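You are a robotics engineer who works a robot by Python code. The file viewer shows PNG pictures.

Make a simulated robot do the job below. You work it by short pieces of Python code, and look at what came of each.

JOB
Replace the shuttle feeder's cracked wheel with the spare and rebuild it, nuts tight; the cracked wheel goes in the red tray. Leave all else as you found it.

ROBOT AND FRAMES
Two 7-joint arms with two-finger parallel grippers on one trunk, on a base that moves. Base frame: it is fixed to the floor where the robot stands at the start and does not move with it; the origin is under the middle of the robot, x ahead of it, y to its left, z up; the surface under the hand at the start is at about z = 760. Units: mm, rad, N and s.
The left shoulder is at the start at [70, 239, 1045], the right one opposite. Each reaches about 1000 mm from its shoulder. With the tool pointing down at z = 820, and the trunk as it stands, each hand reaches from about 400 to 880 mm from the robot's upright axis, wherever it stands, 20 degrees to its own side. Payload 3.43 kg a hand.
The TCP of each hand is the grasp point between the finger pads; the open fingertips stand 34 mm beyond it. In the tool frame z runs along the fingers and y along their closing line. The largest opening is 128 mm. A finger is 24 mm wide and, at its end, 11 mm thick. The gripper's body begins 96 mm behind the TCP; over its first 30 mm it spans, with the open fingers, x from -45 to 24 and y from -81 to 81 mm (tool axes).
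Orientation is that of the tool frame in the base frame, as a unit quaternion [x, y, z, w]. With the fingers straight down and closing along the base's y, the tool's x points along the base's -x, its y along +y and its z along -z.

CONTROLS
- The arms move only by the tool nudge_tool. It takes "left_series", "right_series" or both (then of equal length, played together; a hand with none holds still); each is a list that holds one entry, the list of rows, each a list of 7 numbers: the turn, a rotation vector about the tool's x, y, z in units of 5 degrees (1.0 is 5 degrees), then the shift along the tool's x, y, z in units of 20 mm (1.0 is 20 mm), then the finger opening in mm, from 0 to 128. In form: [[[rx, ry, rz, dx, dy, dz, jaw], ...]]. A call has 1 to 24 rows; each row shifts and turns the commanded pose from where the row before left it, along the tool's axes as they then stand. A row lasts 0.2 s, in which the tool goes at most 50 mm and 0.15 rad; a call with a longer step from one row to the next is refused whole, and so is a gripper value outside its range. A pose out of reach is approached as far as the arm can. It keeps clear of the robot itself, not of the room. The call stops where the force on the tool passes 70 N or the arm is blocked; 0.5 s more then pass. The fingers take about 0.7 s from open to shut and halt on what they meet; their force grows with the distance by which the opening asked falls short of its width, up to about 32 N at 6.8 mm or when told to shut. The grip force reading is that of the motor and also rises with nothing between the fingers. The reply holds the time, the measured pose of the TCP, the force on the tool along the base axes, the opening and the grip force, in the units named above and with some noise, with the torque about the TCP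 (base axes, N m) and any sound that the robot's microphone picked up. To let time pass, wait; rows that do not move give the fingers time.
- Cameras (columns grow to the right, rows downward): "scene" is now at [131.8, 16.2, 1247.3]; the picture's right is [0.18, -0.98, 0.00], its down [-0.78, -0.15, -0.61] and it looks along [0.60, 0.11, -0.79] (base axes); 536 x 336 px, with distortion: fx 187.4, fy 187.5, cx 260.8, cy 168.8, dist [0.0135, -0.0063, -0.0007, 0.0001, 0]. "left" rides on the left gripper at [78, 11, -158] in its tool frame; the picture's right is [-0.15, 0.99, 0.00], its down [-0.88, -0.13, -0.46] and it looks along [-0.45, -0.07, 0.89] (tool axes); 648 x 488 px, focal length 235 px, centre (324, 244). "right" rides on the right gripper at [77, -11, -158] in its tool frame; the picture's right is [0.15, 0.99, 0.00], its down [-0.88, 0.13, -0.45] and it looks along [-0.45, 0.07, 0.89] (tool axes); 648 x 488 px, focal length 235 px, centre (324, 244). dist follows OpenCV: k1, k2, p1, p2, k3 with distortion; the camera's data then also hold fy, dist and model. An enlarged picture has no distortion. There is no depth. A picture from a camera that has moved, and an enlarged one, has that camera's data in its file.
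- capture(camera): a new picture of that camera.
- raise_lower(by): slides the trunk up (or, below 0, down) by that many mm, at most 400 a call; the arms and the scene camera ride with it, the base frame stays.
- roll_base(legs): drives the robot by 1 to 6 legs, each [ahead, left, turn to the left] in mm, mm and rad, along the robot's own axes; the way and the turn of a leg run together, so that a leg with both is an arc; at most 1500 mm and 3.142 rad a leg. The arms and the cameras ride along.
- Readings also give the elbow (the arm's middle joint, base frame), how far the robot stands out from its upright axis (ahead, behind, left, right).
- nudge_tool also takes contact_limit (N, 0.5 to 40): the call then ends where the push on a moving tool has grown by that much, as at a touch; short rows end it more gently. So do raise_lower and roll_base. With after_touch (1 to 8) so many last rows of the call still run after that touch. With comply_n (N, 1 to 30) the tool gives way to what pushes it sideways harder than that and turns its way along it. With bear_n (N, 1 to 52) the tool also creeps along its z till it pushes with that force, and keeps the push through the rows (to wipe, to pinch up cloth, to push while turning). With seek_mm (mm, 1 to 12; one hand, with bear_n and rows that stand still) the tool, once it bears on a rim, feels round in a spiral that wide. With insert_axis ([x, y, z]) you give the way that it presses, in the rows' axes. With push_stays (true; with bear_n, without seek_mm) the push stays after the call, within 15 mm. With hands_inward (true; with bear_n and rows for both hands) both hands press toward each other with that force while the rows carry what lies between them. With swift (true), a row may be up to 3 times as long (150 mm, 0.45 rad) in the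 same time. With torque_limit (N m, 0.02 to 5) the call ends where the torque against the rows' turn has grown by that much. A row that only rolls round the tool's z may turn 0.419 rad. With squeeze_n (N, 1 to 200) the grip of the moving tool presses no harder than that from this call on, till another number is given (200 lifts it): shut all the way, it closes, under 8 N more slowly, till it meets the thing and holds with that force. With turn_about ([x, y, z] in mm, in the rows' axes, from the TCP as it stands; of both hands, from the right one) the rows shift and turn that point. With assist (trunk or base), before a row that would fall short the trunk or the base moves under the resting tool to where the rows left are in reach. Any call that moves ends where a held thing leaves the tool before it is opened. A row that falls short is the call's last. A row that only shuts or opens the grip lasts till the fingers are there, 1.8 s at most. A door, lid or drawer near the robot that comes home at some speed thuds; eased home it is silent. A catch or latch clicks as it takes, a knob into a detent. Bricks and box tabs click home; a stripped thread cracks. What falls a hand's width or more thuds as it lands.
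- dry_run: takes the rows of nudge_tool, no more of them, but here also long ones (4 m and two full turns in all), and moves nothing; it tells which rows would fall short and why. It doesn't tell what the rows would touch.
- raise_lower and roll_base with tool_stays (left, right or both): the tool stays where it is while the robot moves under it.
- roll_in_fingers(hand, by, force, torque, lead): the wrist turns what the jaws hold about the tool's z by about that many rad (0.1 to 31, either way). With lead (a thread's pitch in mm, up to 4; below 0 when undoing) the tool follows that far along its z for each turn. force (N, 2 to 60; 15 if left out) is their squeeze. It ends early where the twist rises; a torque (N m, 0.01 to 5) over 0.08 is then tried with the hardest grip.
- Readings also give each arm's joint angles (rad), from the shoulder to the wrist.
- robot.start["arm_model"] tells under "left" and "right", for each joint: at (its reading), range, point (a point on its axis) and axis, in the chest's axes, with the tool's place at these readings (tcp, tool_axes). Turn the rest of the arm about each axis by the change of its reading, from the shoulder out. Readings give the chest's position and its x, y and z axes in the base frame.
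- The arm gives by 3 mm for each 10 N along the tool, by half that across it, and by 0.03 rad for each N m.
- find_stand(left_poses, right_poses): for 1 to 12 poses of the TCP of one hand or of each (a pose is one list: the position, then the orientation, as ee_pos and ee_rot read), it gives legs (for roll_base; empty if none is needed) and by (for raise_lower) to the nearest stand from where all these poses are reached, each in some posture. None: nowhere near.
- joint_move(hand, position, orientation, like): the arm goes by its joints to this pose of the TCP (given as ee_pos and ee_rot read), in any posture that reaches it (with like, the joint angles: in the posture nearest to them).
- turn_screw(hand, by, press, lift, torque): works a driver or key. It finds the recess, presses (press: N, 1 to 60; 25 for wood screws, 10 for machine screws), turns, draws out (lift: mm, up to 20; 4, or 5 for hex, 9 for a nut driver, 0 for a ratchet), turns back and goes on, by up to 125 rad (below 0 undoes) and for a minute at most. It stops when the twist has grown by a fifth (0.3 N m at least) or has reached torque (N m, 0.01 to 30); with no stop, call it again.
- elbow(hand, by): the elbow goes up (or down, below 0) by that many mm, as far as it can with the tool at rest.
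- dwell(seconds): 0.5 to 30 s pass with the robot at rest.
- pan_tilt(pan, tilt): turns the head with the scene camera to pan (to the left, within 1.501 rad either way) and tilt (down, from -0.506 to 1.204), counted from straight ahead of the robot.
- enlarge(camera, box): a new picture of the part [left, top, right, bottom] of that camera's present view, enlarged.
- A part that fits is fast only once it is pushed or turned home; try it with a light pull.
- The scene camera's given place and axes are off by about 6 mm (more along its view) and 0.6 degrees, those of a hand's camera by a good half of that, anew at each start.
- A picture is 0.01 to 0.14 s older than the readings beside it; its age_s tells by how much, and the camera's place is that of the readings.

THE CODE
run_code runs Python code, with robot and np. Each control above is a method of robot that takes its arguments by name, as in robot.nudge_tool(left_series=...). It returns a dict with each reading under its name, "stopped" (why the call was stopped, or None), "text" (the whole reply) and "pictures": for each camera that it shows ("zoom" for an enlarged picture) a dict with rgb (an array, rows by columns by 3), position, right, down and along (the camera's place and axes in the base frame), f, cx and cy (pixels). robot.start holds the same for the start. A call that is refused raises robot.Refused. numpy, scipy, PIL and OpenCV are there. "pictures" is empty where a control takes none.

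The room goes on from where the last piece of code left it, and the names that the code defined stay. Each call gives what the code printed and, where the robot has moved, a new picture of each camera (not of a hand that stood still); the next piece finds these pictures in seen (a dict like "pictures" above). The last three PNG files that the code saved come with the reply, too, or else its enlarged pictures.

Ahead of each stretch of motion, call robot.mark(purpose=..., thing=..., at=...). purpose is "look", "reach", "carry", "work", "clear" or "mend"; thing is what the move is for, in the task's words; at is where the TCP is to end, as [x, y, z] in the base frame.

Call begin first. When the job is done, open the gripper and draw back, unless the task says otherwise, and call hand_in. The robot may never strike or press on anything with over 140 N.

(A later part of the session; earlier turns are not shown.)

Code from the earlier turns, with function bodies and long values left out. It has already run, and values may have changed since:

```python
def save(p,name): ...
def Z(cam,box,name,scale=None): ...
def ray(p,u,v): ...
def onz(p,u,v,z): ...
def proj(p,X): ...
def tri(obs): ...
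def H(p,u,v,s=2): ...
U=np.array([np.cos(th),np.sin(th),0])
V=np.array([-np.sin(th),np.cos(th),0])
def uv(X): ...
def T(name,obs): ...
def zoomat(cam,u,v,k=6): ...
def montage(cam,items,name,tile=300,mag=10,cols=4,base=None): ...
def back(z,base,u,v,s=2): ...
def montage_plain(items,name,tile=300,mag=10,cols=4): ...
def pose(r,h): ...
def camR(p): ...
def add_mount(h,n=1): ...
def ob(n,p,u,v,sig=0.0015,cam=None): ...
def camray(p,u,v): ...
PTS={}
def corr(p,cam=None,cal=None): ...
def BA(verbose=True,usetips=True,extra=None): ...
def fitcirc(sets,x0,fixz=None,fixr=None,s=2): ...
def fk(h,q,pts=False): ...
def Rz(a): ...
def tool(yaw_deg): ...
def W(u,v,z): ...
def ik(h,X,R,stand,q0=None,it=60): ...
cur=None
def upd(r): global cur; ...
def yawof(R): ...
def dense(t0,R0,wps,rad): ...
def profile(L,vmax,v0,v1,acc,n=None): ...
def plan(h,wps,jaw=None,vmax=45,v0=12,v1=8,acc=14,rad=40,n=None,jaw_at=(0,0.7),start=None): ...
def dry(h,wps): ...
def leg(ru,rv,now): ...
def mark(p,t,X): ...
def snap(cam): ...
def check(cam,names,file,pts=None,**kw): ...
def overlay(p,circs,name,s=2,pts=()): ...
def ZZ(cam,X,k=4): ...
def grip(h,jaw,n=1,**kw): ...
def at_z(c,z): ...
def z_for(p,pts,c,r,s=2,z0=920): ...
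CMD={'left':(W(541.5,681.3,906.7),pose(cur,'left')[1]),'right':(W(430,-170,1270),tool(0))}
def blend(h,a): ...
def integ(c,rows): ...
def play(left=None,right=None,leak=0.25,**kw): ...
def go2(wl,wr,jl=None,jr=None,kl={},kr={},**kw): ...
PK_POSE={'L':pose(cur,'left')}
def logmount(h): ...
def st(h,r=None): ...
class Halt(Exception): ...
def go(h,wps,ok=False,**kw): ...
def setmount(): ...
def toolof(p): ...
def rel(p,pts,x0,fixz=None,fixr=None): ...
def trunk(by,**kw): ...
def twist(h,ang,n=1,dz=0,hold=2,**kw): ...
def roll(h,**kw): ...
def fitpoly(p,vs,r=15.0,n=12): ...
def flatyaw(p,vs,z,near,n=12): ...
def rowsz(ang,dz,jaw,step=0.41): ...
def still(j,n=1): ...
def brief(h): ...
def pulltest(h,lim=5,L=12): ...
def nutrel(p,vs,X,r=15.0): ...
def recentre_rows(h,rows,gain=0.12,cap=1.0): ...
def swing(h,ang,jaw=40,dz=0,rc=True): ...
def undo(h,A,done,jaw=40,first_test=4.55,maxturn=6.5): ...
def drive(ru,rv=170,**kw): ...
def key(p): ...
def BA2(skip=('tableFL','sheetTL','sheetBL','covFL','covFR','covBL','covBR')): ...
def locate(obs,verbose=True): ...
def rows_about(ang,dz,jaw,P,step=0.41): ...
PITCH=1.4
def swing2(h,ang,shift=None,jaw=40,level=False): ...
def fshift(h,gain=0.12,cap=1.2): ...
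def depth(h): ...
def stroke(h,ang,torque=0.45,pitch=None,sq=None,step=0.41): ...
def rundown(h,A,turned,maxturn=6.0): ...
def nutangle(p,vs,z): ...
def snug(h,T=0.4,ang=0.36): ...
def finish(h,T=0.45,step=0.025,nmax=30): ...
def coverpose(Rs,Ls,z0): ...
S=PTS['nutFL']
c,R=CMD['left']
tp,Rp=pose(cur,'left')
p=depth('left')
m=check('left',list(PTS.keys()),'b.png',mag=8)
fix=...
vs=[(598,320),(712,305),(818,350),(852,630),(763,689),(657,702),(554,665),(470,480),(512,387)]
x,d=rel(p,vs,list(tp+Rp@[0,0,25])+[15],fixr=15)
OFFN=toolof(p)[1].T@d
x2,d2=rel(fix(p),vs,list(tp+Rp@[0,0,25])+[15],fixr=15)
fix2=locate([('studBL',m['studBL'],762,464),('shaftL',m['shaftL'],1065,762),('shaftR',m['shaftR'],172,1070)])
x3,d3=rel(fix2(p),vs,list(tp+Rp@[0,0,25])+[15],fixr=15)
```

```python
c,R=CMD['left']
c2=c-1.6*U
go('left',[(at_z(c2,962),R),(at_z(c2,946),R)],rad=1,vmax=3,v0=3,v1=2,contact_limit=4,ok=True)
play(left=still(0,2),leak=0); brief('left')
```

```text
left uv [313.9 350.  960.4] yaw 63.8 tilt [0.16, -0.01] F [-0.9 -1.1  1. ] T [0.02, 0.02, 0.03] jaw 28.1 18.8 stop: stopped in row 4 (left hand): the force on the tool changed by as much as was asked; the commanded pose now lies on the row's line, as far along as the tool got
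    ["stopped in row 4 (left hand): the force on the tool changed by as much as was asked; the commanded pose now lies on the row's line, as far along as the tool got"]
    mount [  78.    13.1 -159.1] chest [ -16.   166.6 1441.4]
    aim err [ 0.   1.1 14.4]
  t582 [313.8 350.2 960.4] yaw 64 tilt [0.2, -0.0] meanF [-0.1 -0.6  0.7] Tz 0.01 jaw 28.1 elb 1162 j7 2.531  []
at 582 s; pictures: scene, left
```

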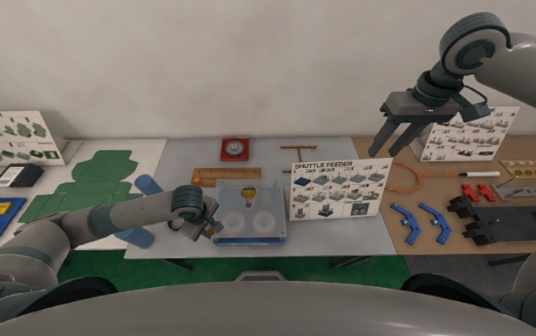

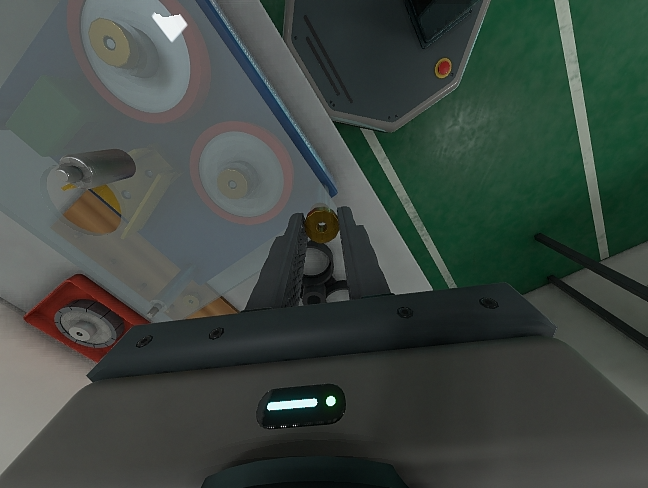

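```python
tp,Rp=pose(cur,'left')
p=depth('left'); overlay(p,[list(tp+Rp@[0,0,25])+[15]],'a.png')
m=check('left',['studBL','pin','shaftL','shaftR'],'b.png',mag=8)
ms=check('scene',['nutFL'],'c.png',mag=12,tile=600)
```

```text
at 582 s; pictures: a.png, b.png
```

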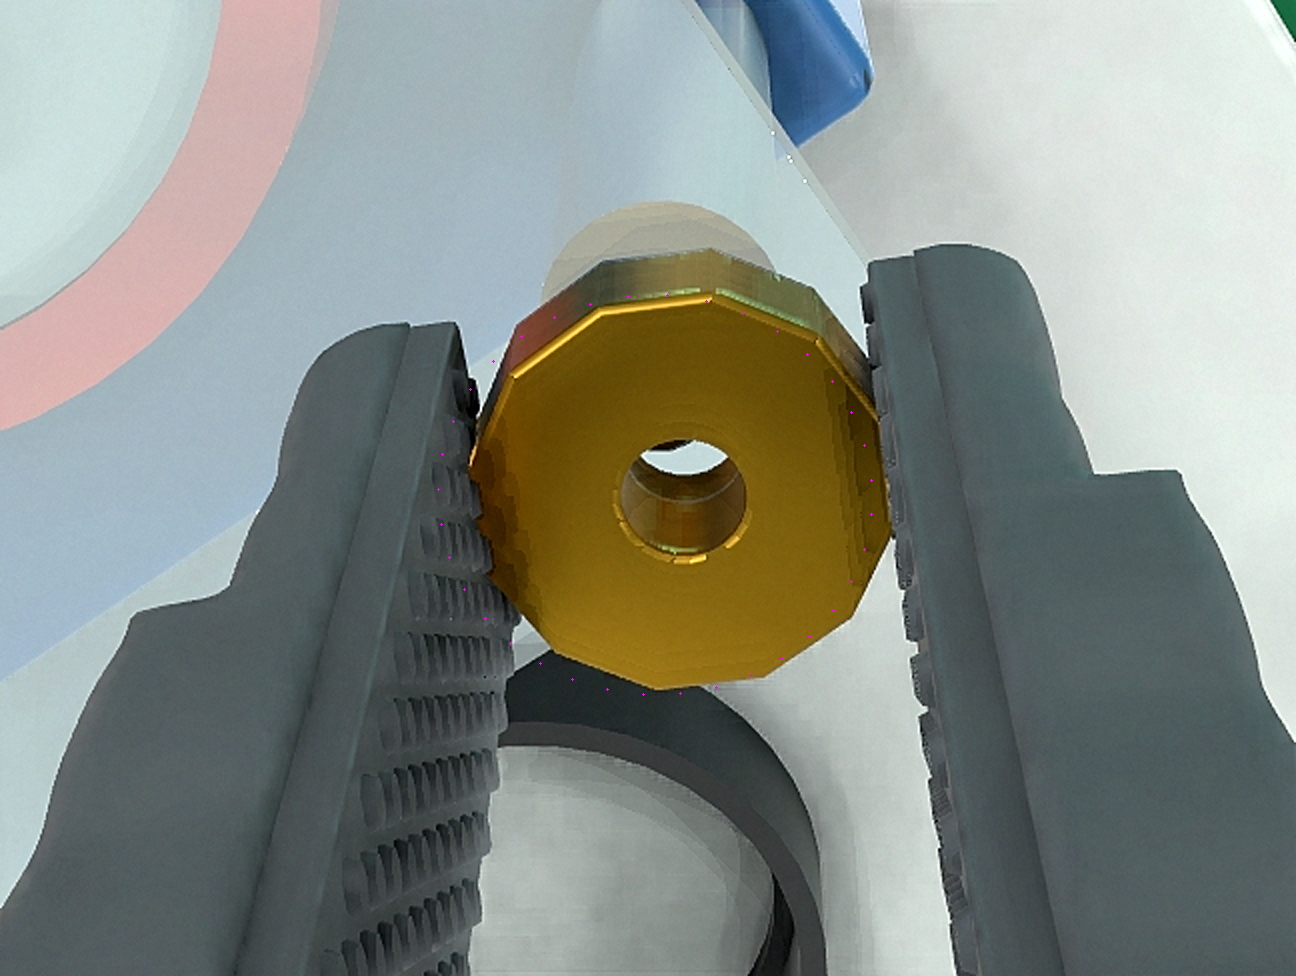

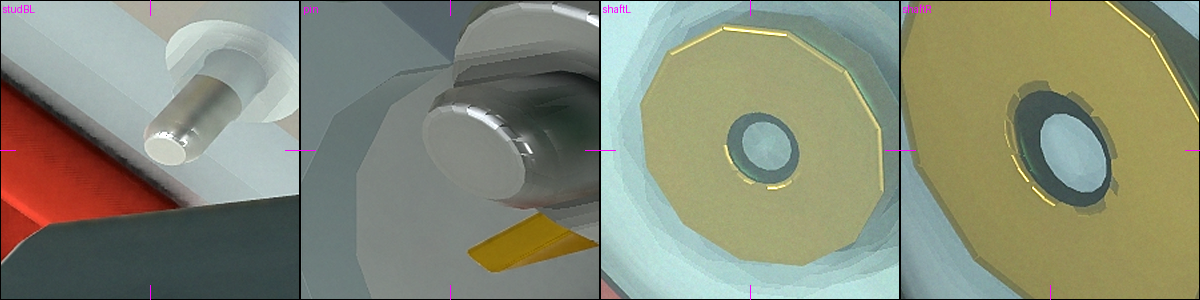

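```python
fix=locate([('studBL',m['studBL'],165,151),('pin',m['pin'],474,153),('shaftL',m['shaftL'],766,146),('shaftR',m['shaftR'],1073,153)])
vs=[(598,308),(713,293),(818,338),(852,618),(763,677),(657,690),(554,653),(470,468),(512,375)]
x2,d2=rel(fix(p),vs,list(tp+Rp@[0,0,25])+[15],fixr=15)
print('nut - stud',uv(x2[:3]-S))
print(uv(CMD['left'][0]))
q=fix(p)
overlay(q,[list(S)+[4],list(S)+[2.8],list(at_z(S,903))+[10],list(x2[:3])+[4.3],list(x2[:3]-[0,0,11])+[4.3]],'a.png')
```

```text
locate shift [ 1.6 -0.9  0.1] rot [-0.01, 0.0, -0.06] res [0.14, 0.23, 0.43, 0.19]
fit [314.1 350.4 934.7] r 15.0 res 0.17 tool at [313.8 350.  959.9] in tool [-0.4  0.  25.3]
nut - stud [-1.   1.5 14. ]
[313.9 348.9 960.4]
at 582 s; pictures: a.png
```

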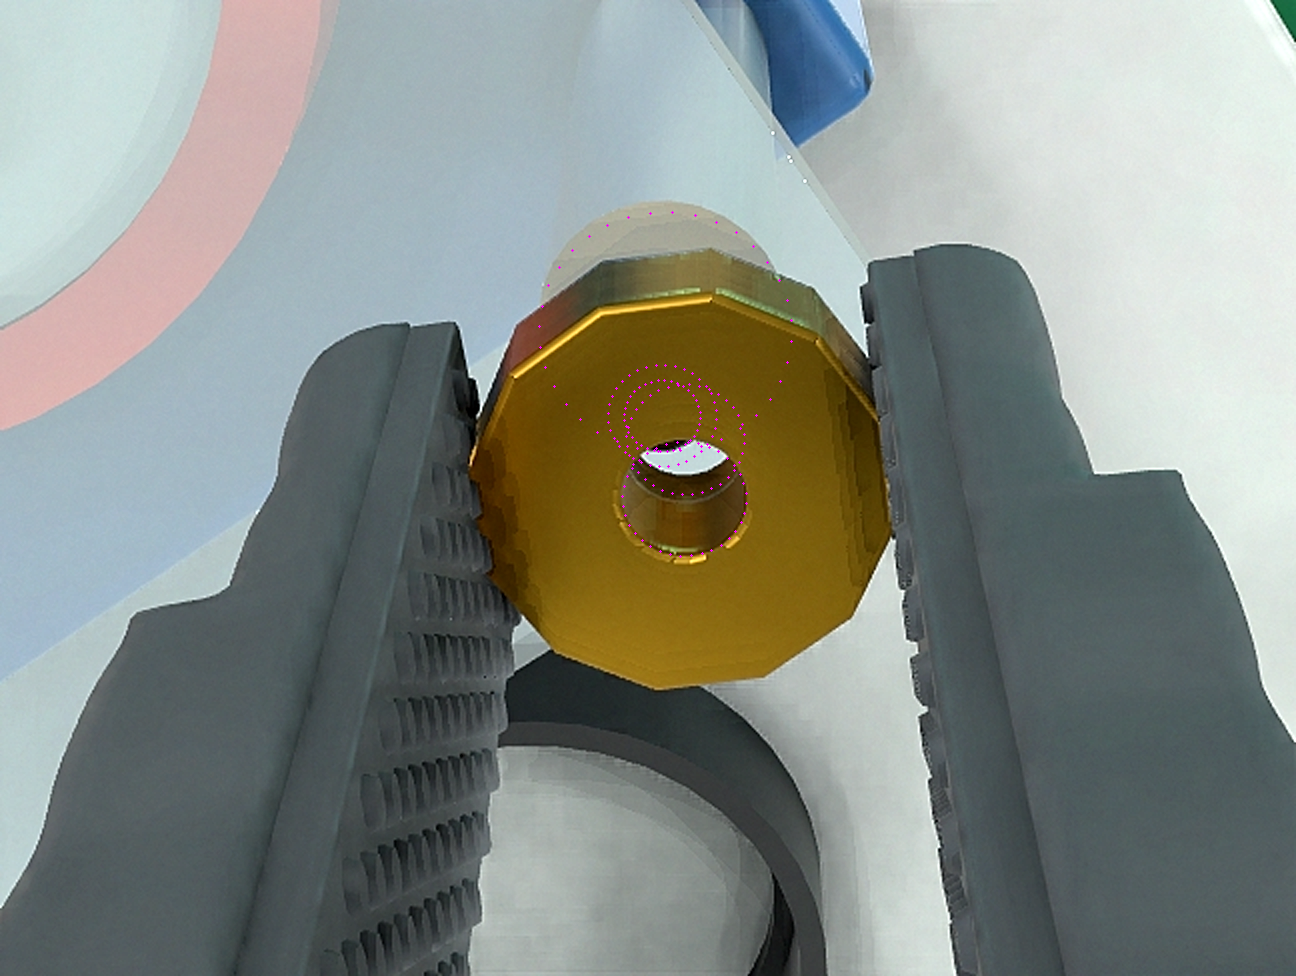

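```python
c,R=CMD['left']
c2=c+0.9*U-1.3*V
go('left',[(c2+[0,0,-0.3],R),(at_z(c2,948),R)],rad=0.3,vmax=1.5,v0=1.0,v1=1.0,acc=0.3,contact_limit=4,ok=True)
play(left=still(0,2),leak=0); brief('left')
tp,Rp=pose(cur,'left')
p=depth('left'); overlay(p,[],'a.png')
m=check('left',['studBL','pin','shaftL','shaftR'],'b.png',mag=8)
```

```text
left uv [315.1 348.3 952.5] yaw 63.8 tilt [0.08, 0.08] F [-0.2  2.4  0.9] T [0.01, 0.0, -0.04] jaw 27.0 18.3 stop: stopped in row 11 (left hand): the force on the tool changed by as much as was asked; the commanded pose now lies on the row's line, as far along as the tool got
    ["stopped in row 11 (left hand): the force on the tool changed by as much as was asked; the commanded pose now lies on the row's line, as far along as the tool got"]
    mount [  78.6   13.4 -160. ] chest [ -16.2  167.1 1441.4]
    aim err [0.3 0.7 4.5]
  t585 [315.1 348.3 952.5] yaw 64 tilt [0.1, 0.1] meanF [0.1 1.8 1.1] Tz -0.02 jaw 27.0 elb 1156 j7 2.52  []
at 585 s; pictures: scene, left, a.png, b.png
```

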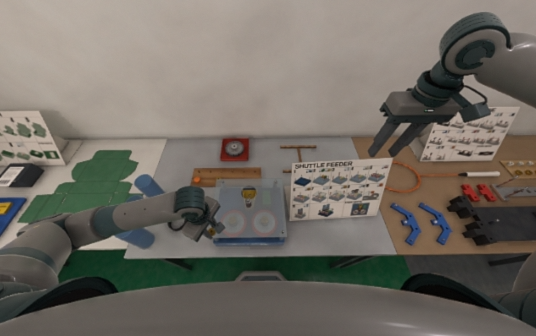

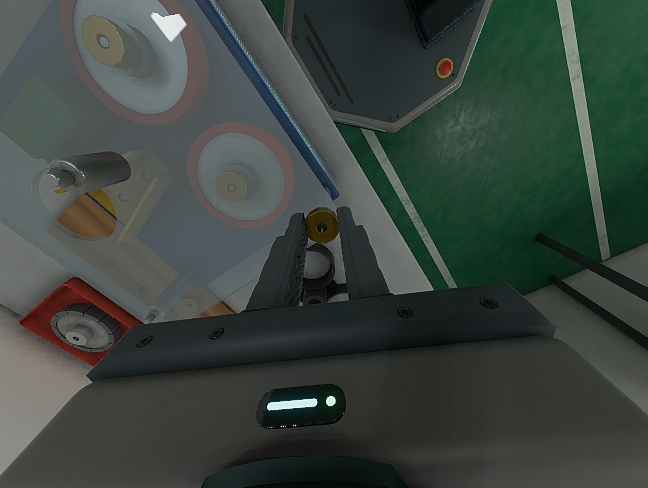

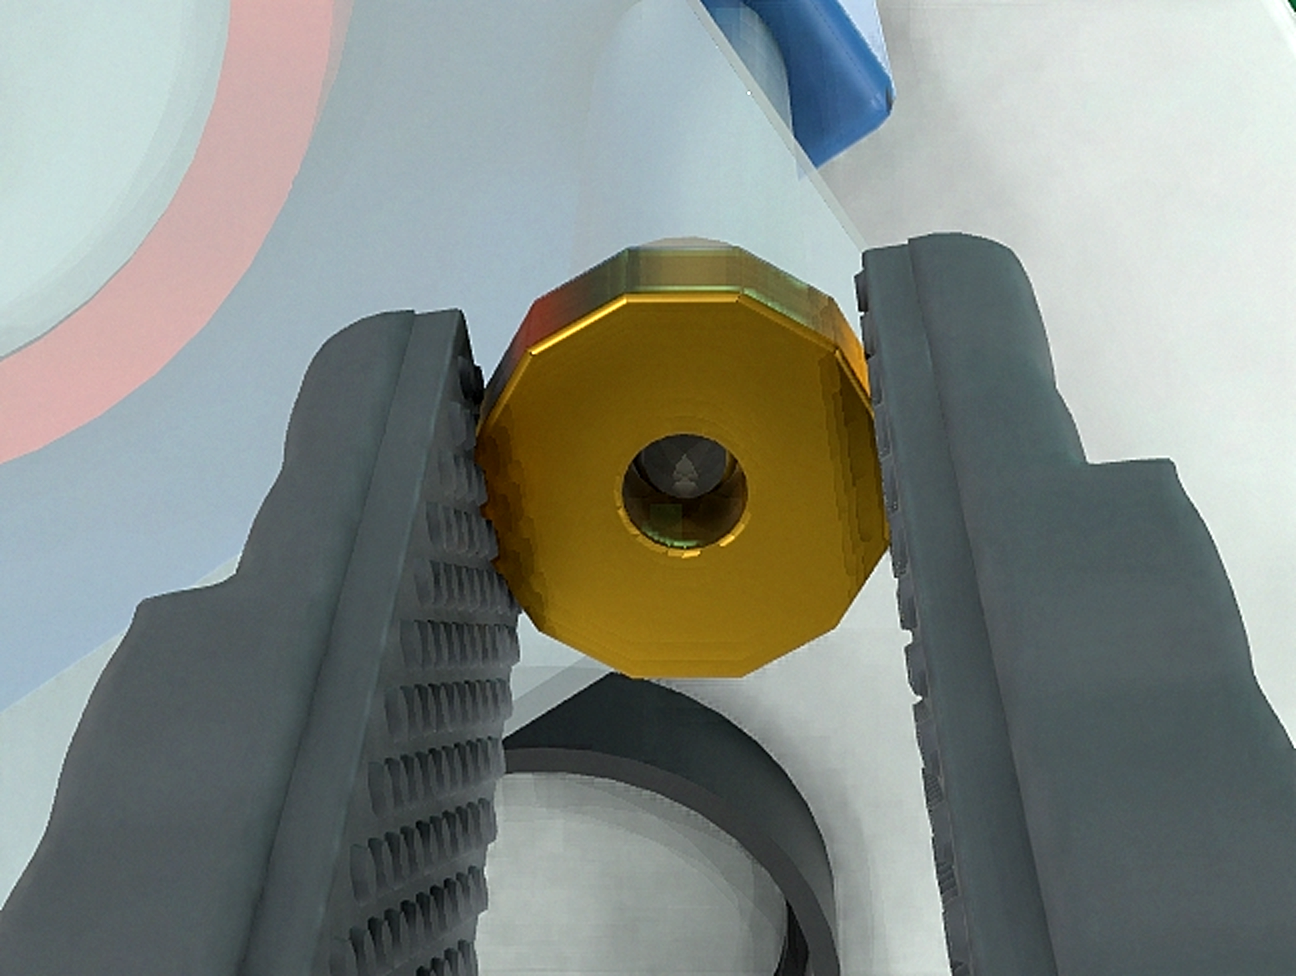

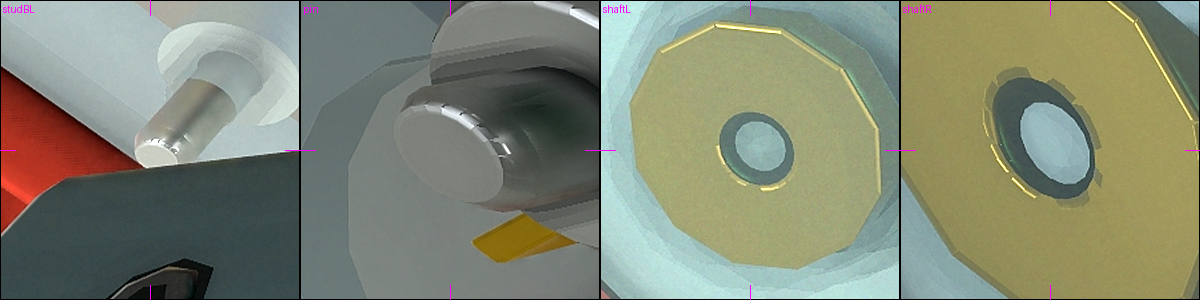

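```python
mark('work','cover nut',at_z(S,946))
A=np.radians(208)
y0=yawof(pose(cur,'left')[1])
rows=[[0,0,0,0,0,1.0/20,0]]+rows_about(A,A/(2*np.pi)*PITCH,0,OFFN)+still(0,2)
r=play(left=rows,leak=0,torque_limit=0.3); brief('left')
if not r['stopped']:
    c0=CMD['left']
    free=pulltest('left',lim=5,L=8); brief('left')
p=depth('left'); overlay(p,[],'a.png')
```

```text
t588 [314.3 348.1 952. ] yaw -144 tilt [-0.1, -0.1] meanF [-1.3 -0.4  3.6] Tz 0.04 jaw 27.0 elb 1299 j7 -0.696  []
   pull: rose 0.0 held
  t589 [314.3 348.1 952. ] yaw -144 tilt [-0.2, -0.1] meanF [ 0.1 -1.4  0.6] Tz -0.02 jaw 27.0 elb 1303 j7 -0.688 stopped in row 3 (left hand): the force on the tool changed by as much as was asked; the commanded pose now lies on the row's line, as far along as the tool got []
at 589 s; pictures: scene, left, a.png
```

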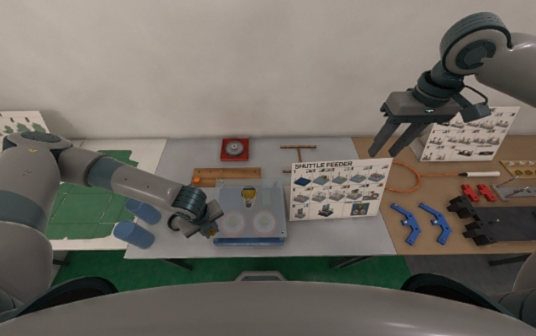

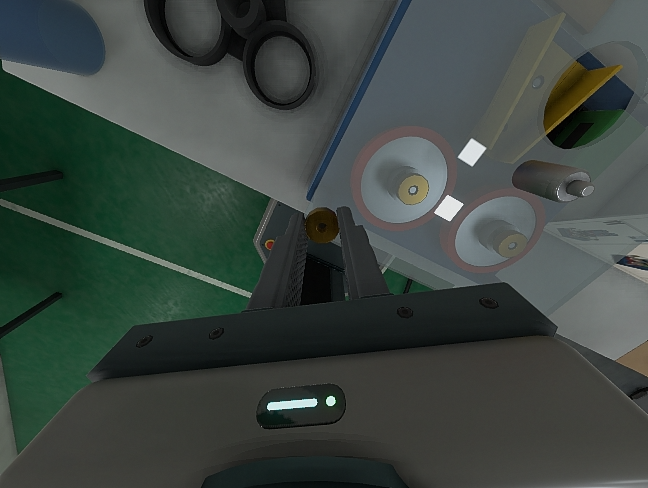

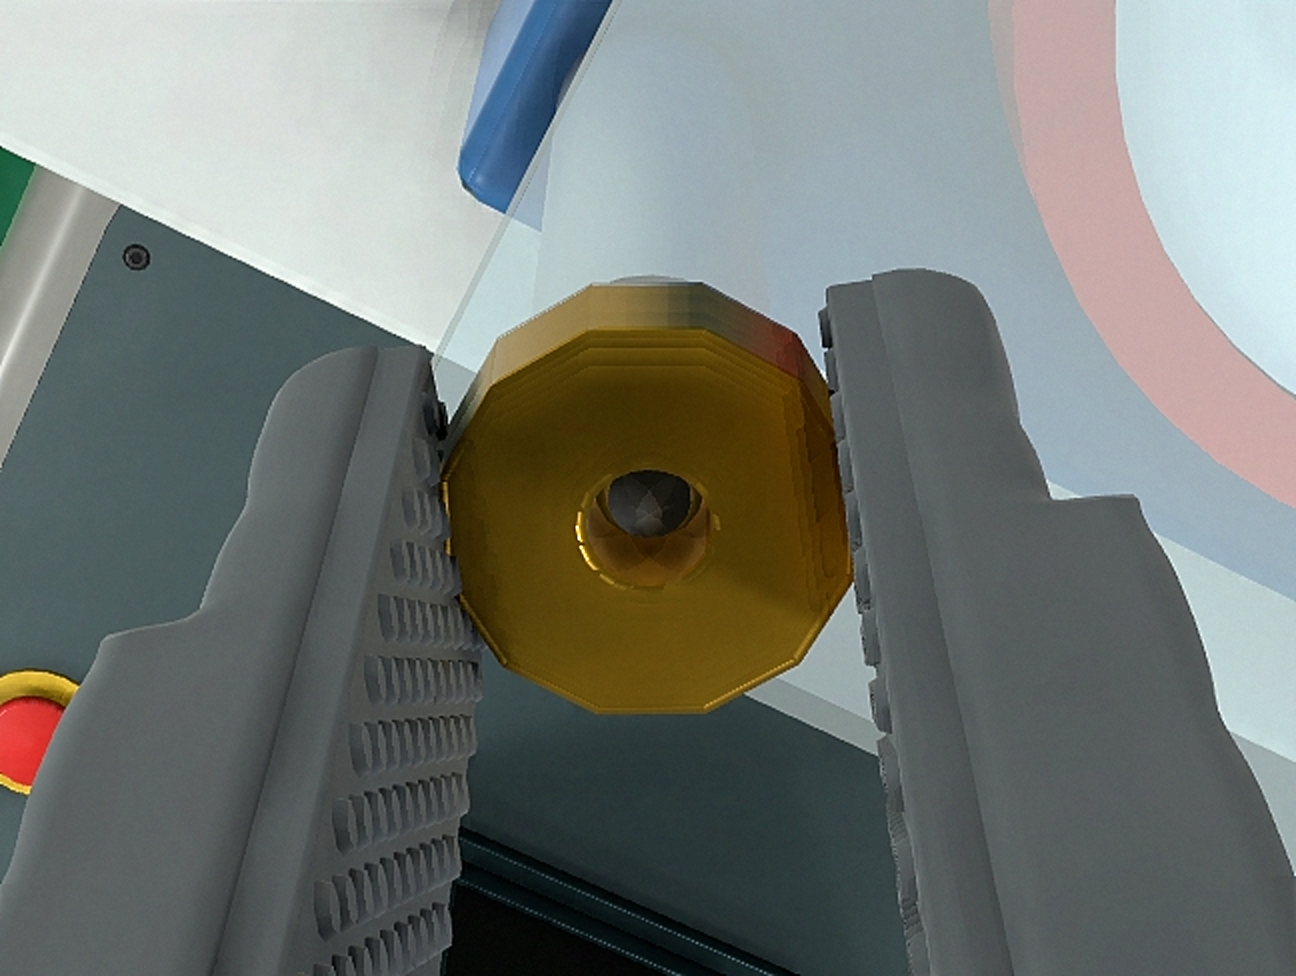

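```python
turned=A
A1=np.radians(202.5)
swing2('left',-A1,None)
r=stroke('left',A1,torque=0.2,sq=15); turned+=r['turn']
if not r['stopped']:
    turned=rundown('left',np.radians(210),turned,5.6)
p=depth('left'); overlay(p,[],'a.png')
```

```text
t596 [313.5 348.2 949.2] yaw -144 tilt [0.0, -0.3] meanF [-1.  -5.4  0.2] Tz 0.02 jaw 29.3 elb 1297 j7 -0.688  []
  t603 [314.1 348.6 948.9] yaw -144 tilt [0.0, 0.0] meanF [-1.3  1.1  4.4] Tz -0.01 jaw 27.3 elb 1297 j7 -0.689  []
  t610 [314.9 347.4 948.2] yaw -144 tilt [0.1, -0.1] meanF [-1.8 -0.6  1.7] Tz 0.01 jaw 28.8 elb 1299 j7 -0.691  []
  t616 [314.  348.1 947. ] yaw -144 tilt [-0.2, -0.1] meanF [-4.   1.1 -0.1] Tz 0.05 jaw 29.1 elb 1294 j7 -0.7  []
  t623 [313.5 348.  945.4] yaw -144 tilt [-0.1, -0.2] meanF [-0.1 -4.9  0.2] Tz 0.04 jaw 27.3 elb 1296 j7 -0.691  []
  t630 [314.4 349.2 944.6] yaw -144 tilt [-0.1, 0.1] meanF [1.6 2.  0.9] Tz 0.15 jaw 29.0 elb 1294 j7 -0.688  []
  t635 [313.5 348.2 943.6] yaw 36 tilt [-0.1, -0.1] meanF [-0.2  1.8  0.6] Tz -0.21 jaw 28.2 elb 1165 j7 2.073 stopped in row 3 (left hand): the torque grew by the amount asked; the commanded pose is now the measured one []
stopped after turns 4.143044077306762
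at 635 s; pictures: scene, left, a.png
```

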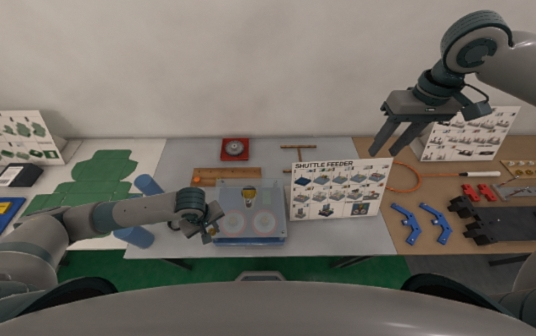

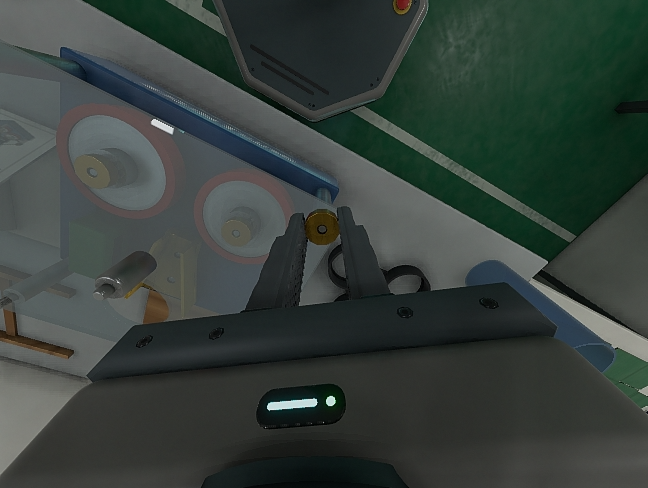

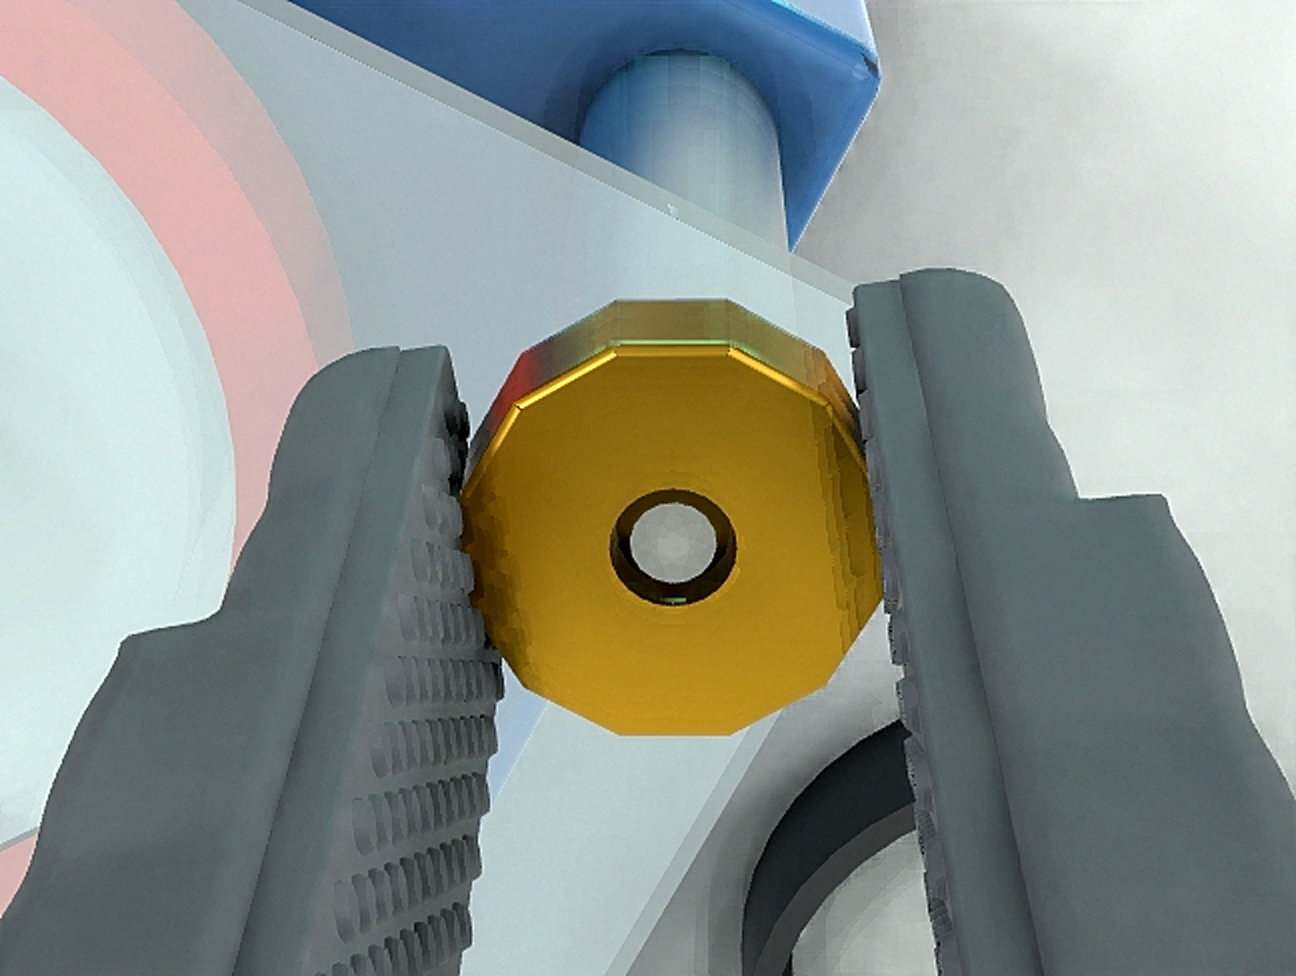

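```python
play(left=still(0,2),leak=0,squeeze_n=200); brief('left')
finish('left',T=0.5,step=0.025,nmax=30)
p=depth('left'); overlay(p,[],'a.png')
```

```text
t636 [313.4 348.2 943.6] yaw 37 tilt [0.1, -0.1] meanF [-0.1  1.6  0.3] Tz -0.29 jaw 27.4 elb 1171 j7 2.1  []
[(np.float64(37.0), 0.19), (np.float64(35.4), 0.29), (np.float64(34.4), 0.44), (np.float64(33.2), 0.46), (np.float64(31.9), 0.46), (np.float64(30.6), 0.52)]
  t639 [314.  347.4 944. ] yaw 31 tilt [-0.1, -0.2] meanF [-1.2 -1.3  0.7] Tz 0.52 jaw 26.9 elb 1173 j7 1.99  []
at 639 s; pictures: scene, left, a.png
```

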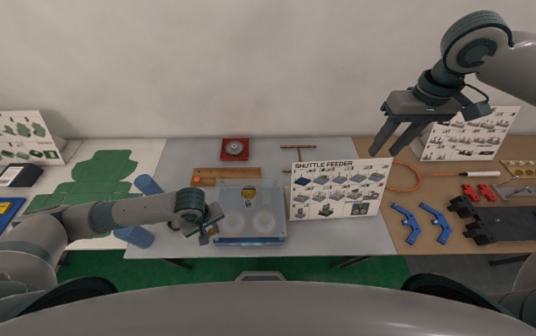

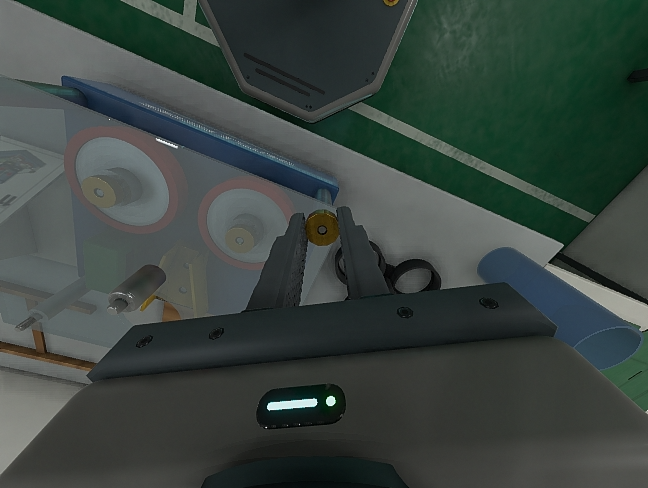

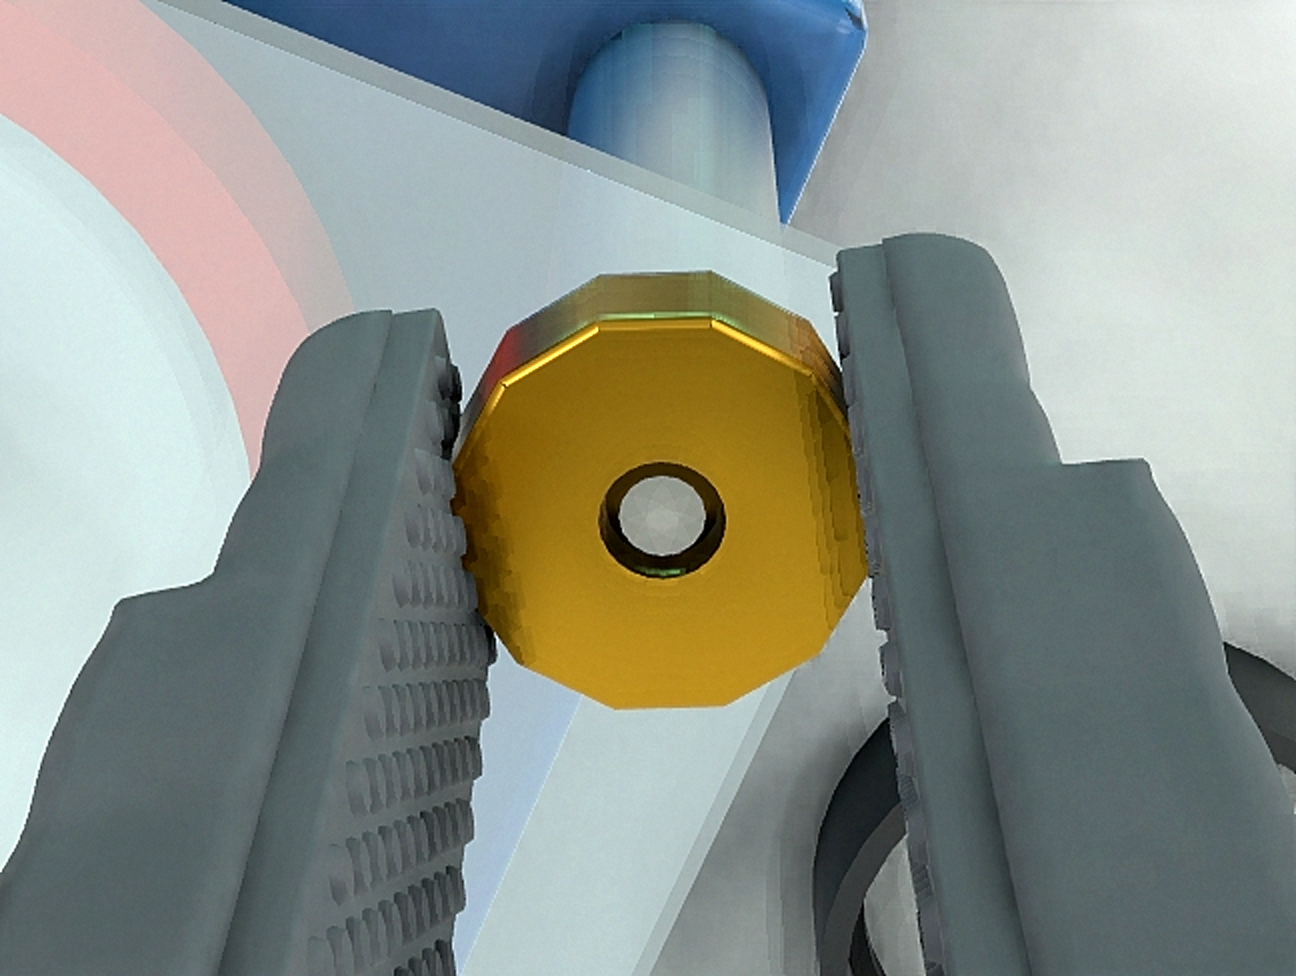

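```python
finish('left',T=0.65,step=0.025,nmax=20)
p=depth('left'); overlay(p,[],'a.png')
```

```text
[(np.float64(28.5), 0.22), (np.float64(27.3), 0.54), (np.float64(26.3), 0.63), (np.float64(24.9), 0.63), (np.float64(23.0), 0.38), (np.float64(22.1), 0.69)]
  t643 [313.8 347.5 944. ] yaw 22 tilt [0.0, -0.1] meanF [0.5 1.2 1.1] Tz 0.69 jaw 27.1 elb 1174 j7 1.859  []
at 643 s; pictures: scene, left, a.png
```

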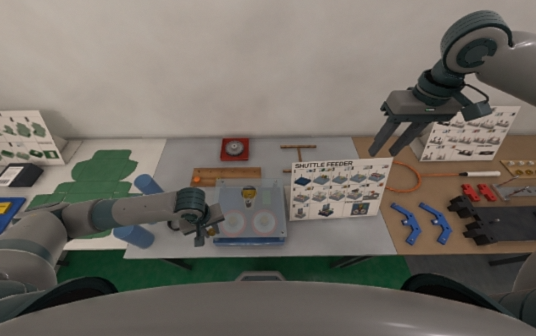

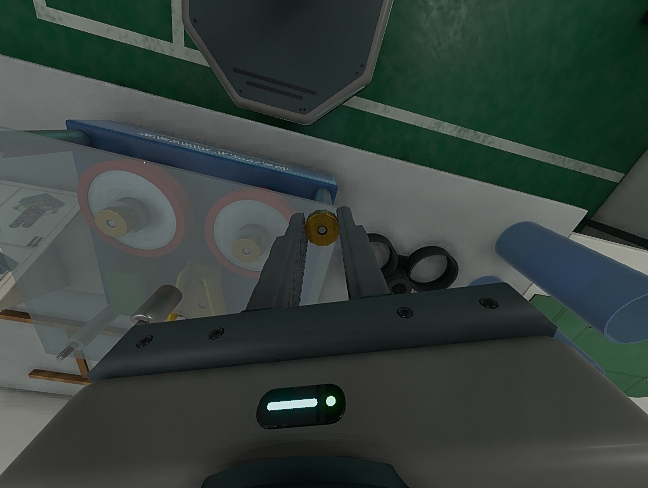

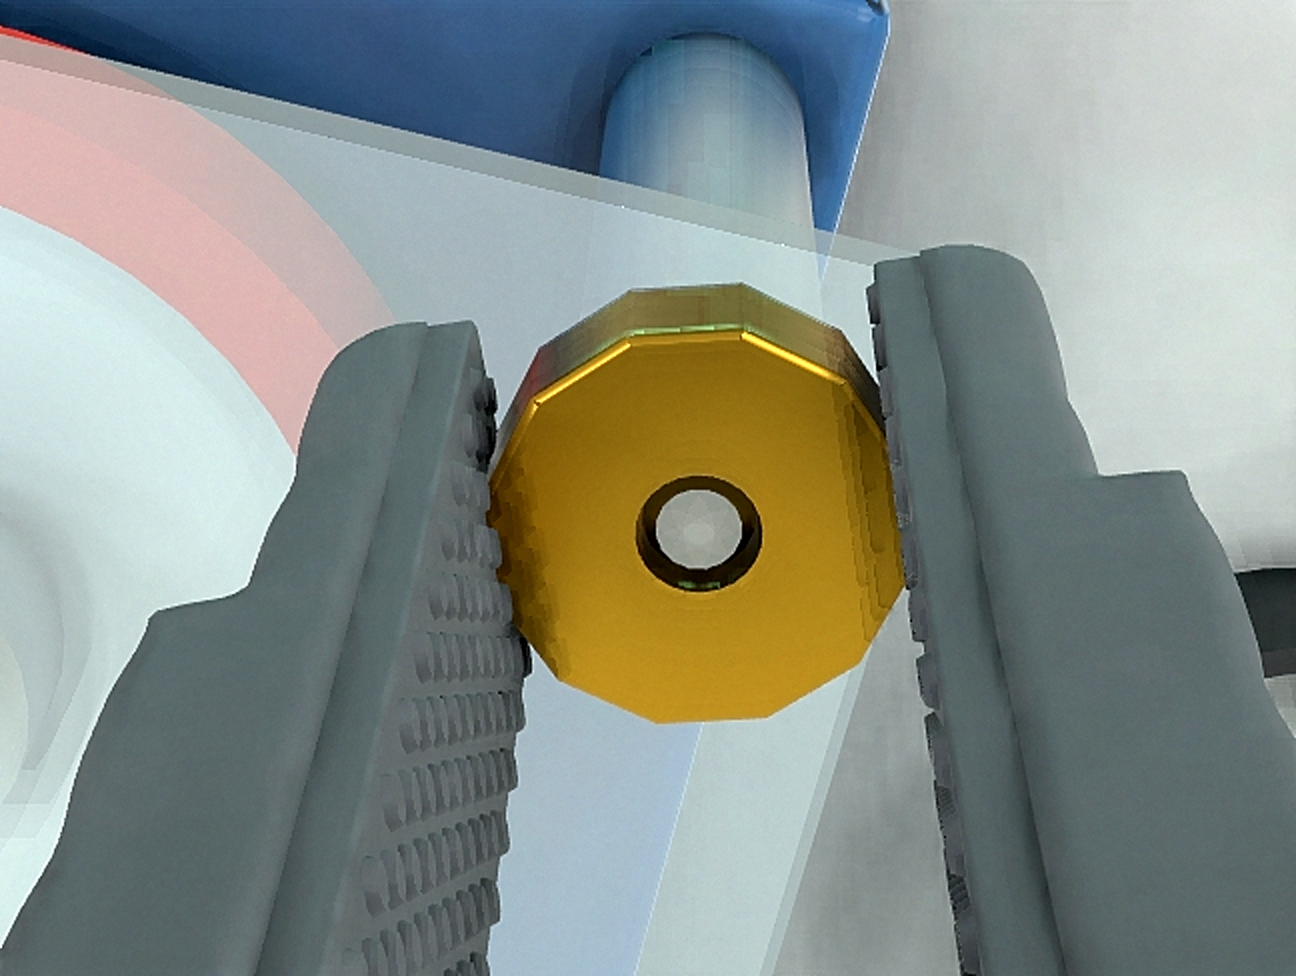

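```python
c,R=CMD['left']
mark('clear','cover nut',at_z(c,985))
play(left=still(44),leak=0); brief('left')
XN=PK_POSE['nutBR'][0]
mark('reach','cover nut',at_z(XN,832))
go('left',[(at_z(c,995),R),(at_z(XN,995),tool(0)),(at_z(XN,832),tool(0))],rad=35)
p=ZZ('left',at_z(XN,779),6)
overlay(p,[list(at_z(XN,779))+[15]],'a.png')
```

```text
t644 [312.4 348.  943.6] yaw 21 tilt [0.3, -0.0] meanF [-0.1  0.2  0.6] Tz -0.01 jaw 44.1 elb 1176 j7 1.843  []
left uv [632.8 402.5 830.4] yaw 2.4 tilt [0.25, -0.06] F [ 0.2 -0.2 -0.8] T [0.0, 0.02, 0.01] jaw 44.1 0.1 stop: None
    mount [  78.    11.4 -160.9] chest [ -15.1  166.8 1439.5]
    aim err [-2.7 14.3 -1.6]
at 647 s; pictures: scene, left, a.png
```

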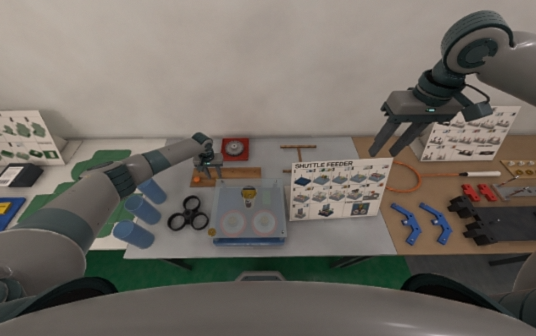

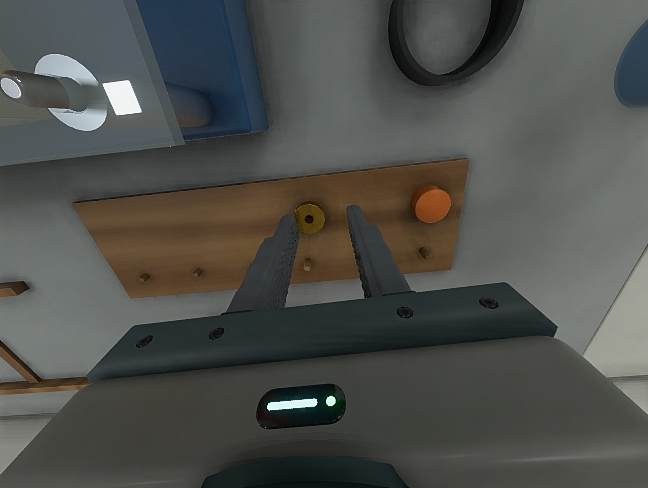

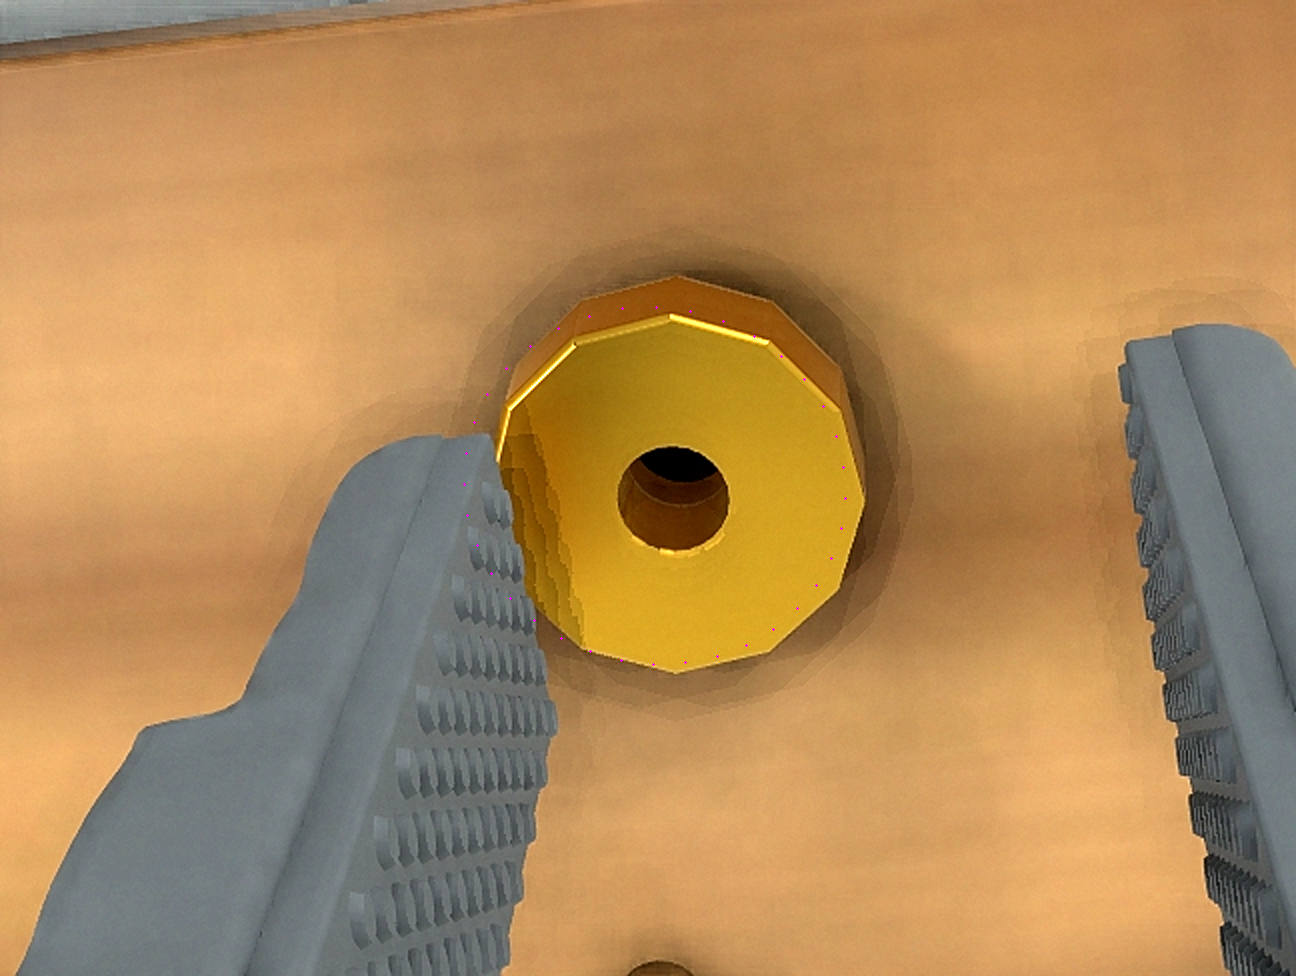

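```python
t_,R_=pose(cur,'left'); CMD['left']=(t_,R_)
vs=[(671,315),(768,340),(839,408),(864,499),(838,588),(769,651),(676,673),(583,649),(509,408),(574,342)]
x,d=nutrel(p,vs,at_z(XN,779))
fy=flatyaw(p,vs,779,10); print(fy, flatyaw(p,vs,779,-10))
print(uv(d), yawof(toolof(p)[1]))
```

```text
fit [636.6 389.7 778.6] r 15.0 res 0.19 tool at [633.3 402.3 831.9] in tool [ -2.4 -12.7  53.3]
fit [636.4 389.7 779.2] r 15.0 res 0.18 tool at [633.3 402.3 831.9] in tool [ -2.2 -12.6  52.8]
8.478316296371112 -21.521683703628888
[  3.1 -12.6 -52.7] 2.3856154789087043
at 647 s; pictures: none, as the robot has not moved
```

```python
c,R=CMD['left']
tgt=c+np.array([d[0],d[1],-26.6])
mark('reach','cover nut',tgt)
go('left',[(tgt+np.array([0,0,17]),tool(8.5)),(tgt,tool(8.5))],rad=5,vmax=12,v0=6,v1=5)
grip('left',0,squeeze_n=20)
tp,Rp=pose(cur,'left')
p=depth('left'); overlay(p,[list(tp+Rp@[0,0,25])+[15]],'a.png')
S=PTS['nutBR']
c,R=CMD['left']
dry('left',[(at_z(c,1010),tool(8)),(at_z(S,1010),tool(45)),(at_z(S,946),tool(45)),(at_z(S,946),tool(-75)),(at_z(S,946),tool(-195))])
```

```text
left uv [635.8 387.9 804.1] yaw 8.4 tilt [0.0, 0.0] F [-0.4 -0.1 -0.4] T [0.01, 0.0, -0.03] jaw 44.1 0.2 stop: None
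    mount [  78.8   12.5 -158.6] chest [ -15.1  166.7 1439.5]
    aim err [-0.2 -2.1  0.3]
left uv [635.5 387.7 804. ] yaw 8.3 tilt [-0.06, 0.22] F [ 0.1 -0.4  1.2] T [0.02, 0.01, 0.01] jaw 28.1 17.9 stop: None
    mount [  78.3   13.5 -159.6] chest [ -15.   166.6 1439.5]
left dry: every row is in reach
at 650 s; pictures: scene, left, a.png
```

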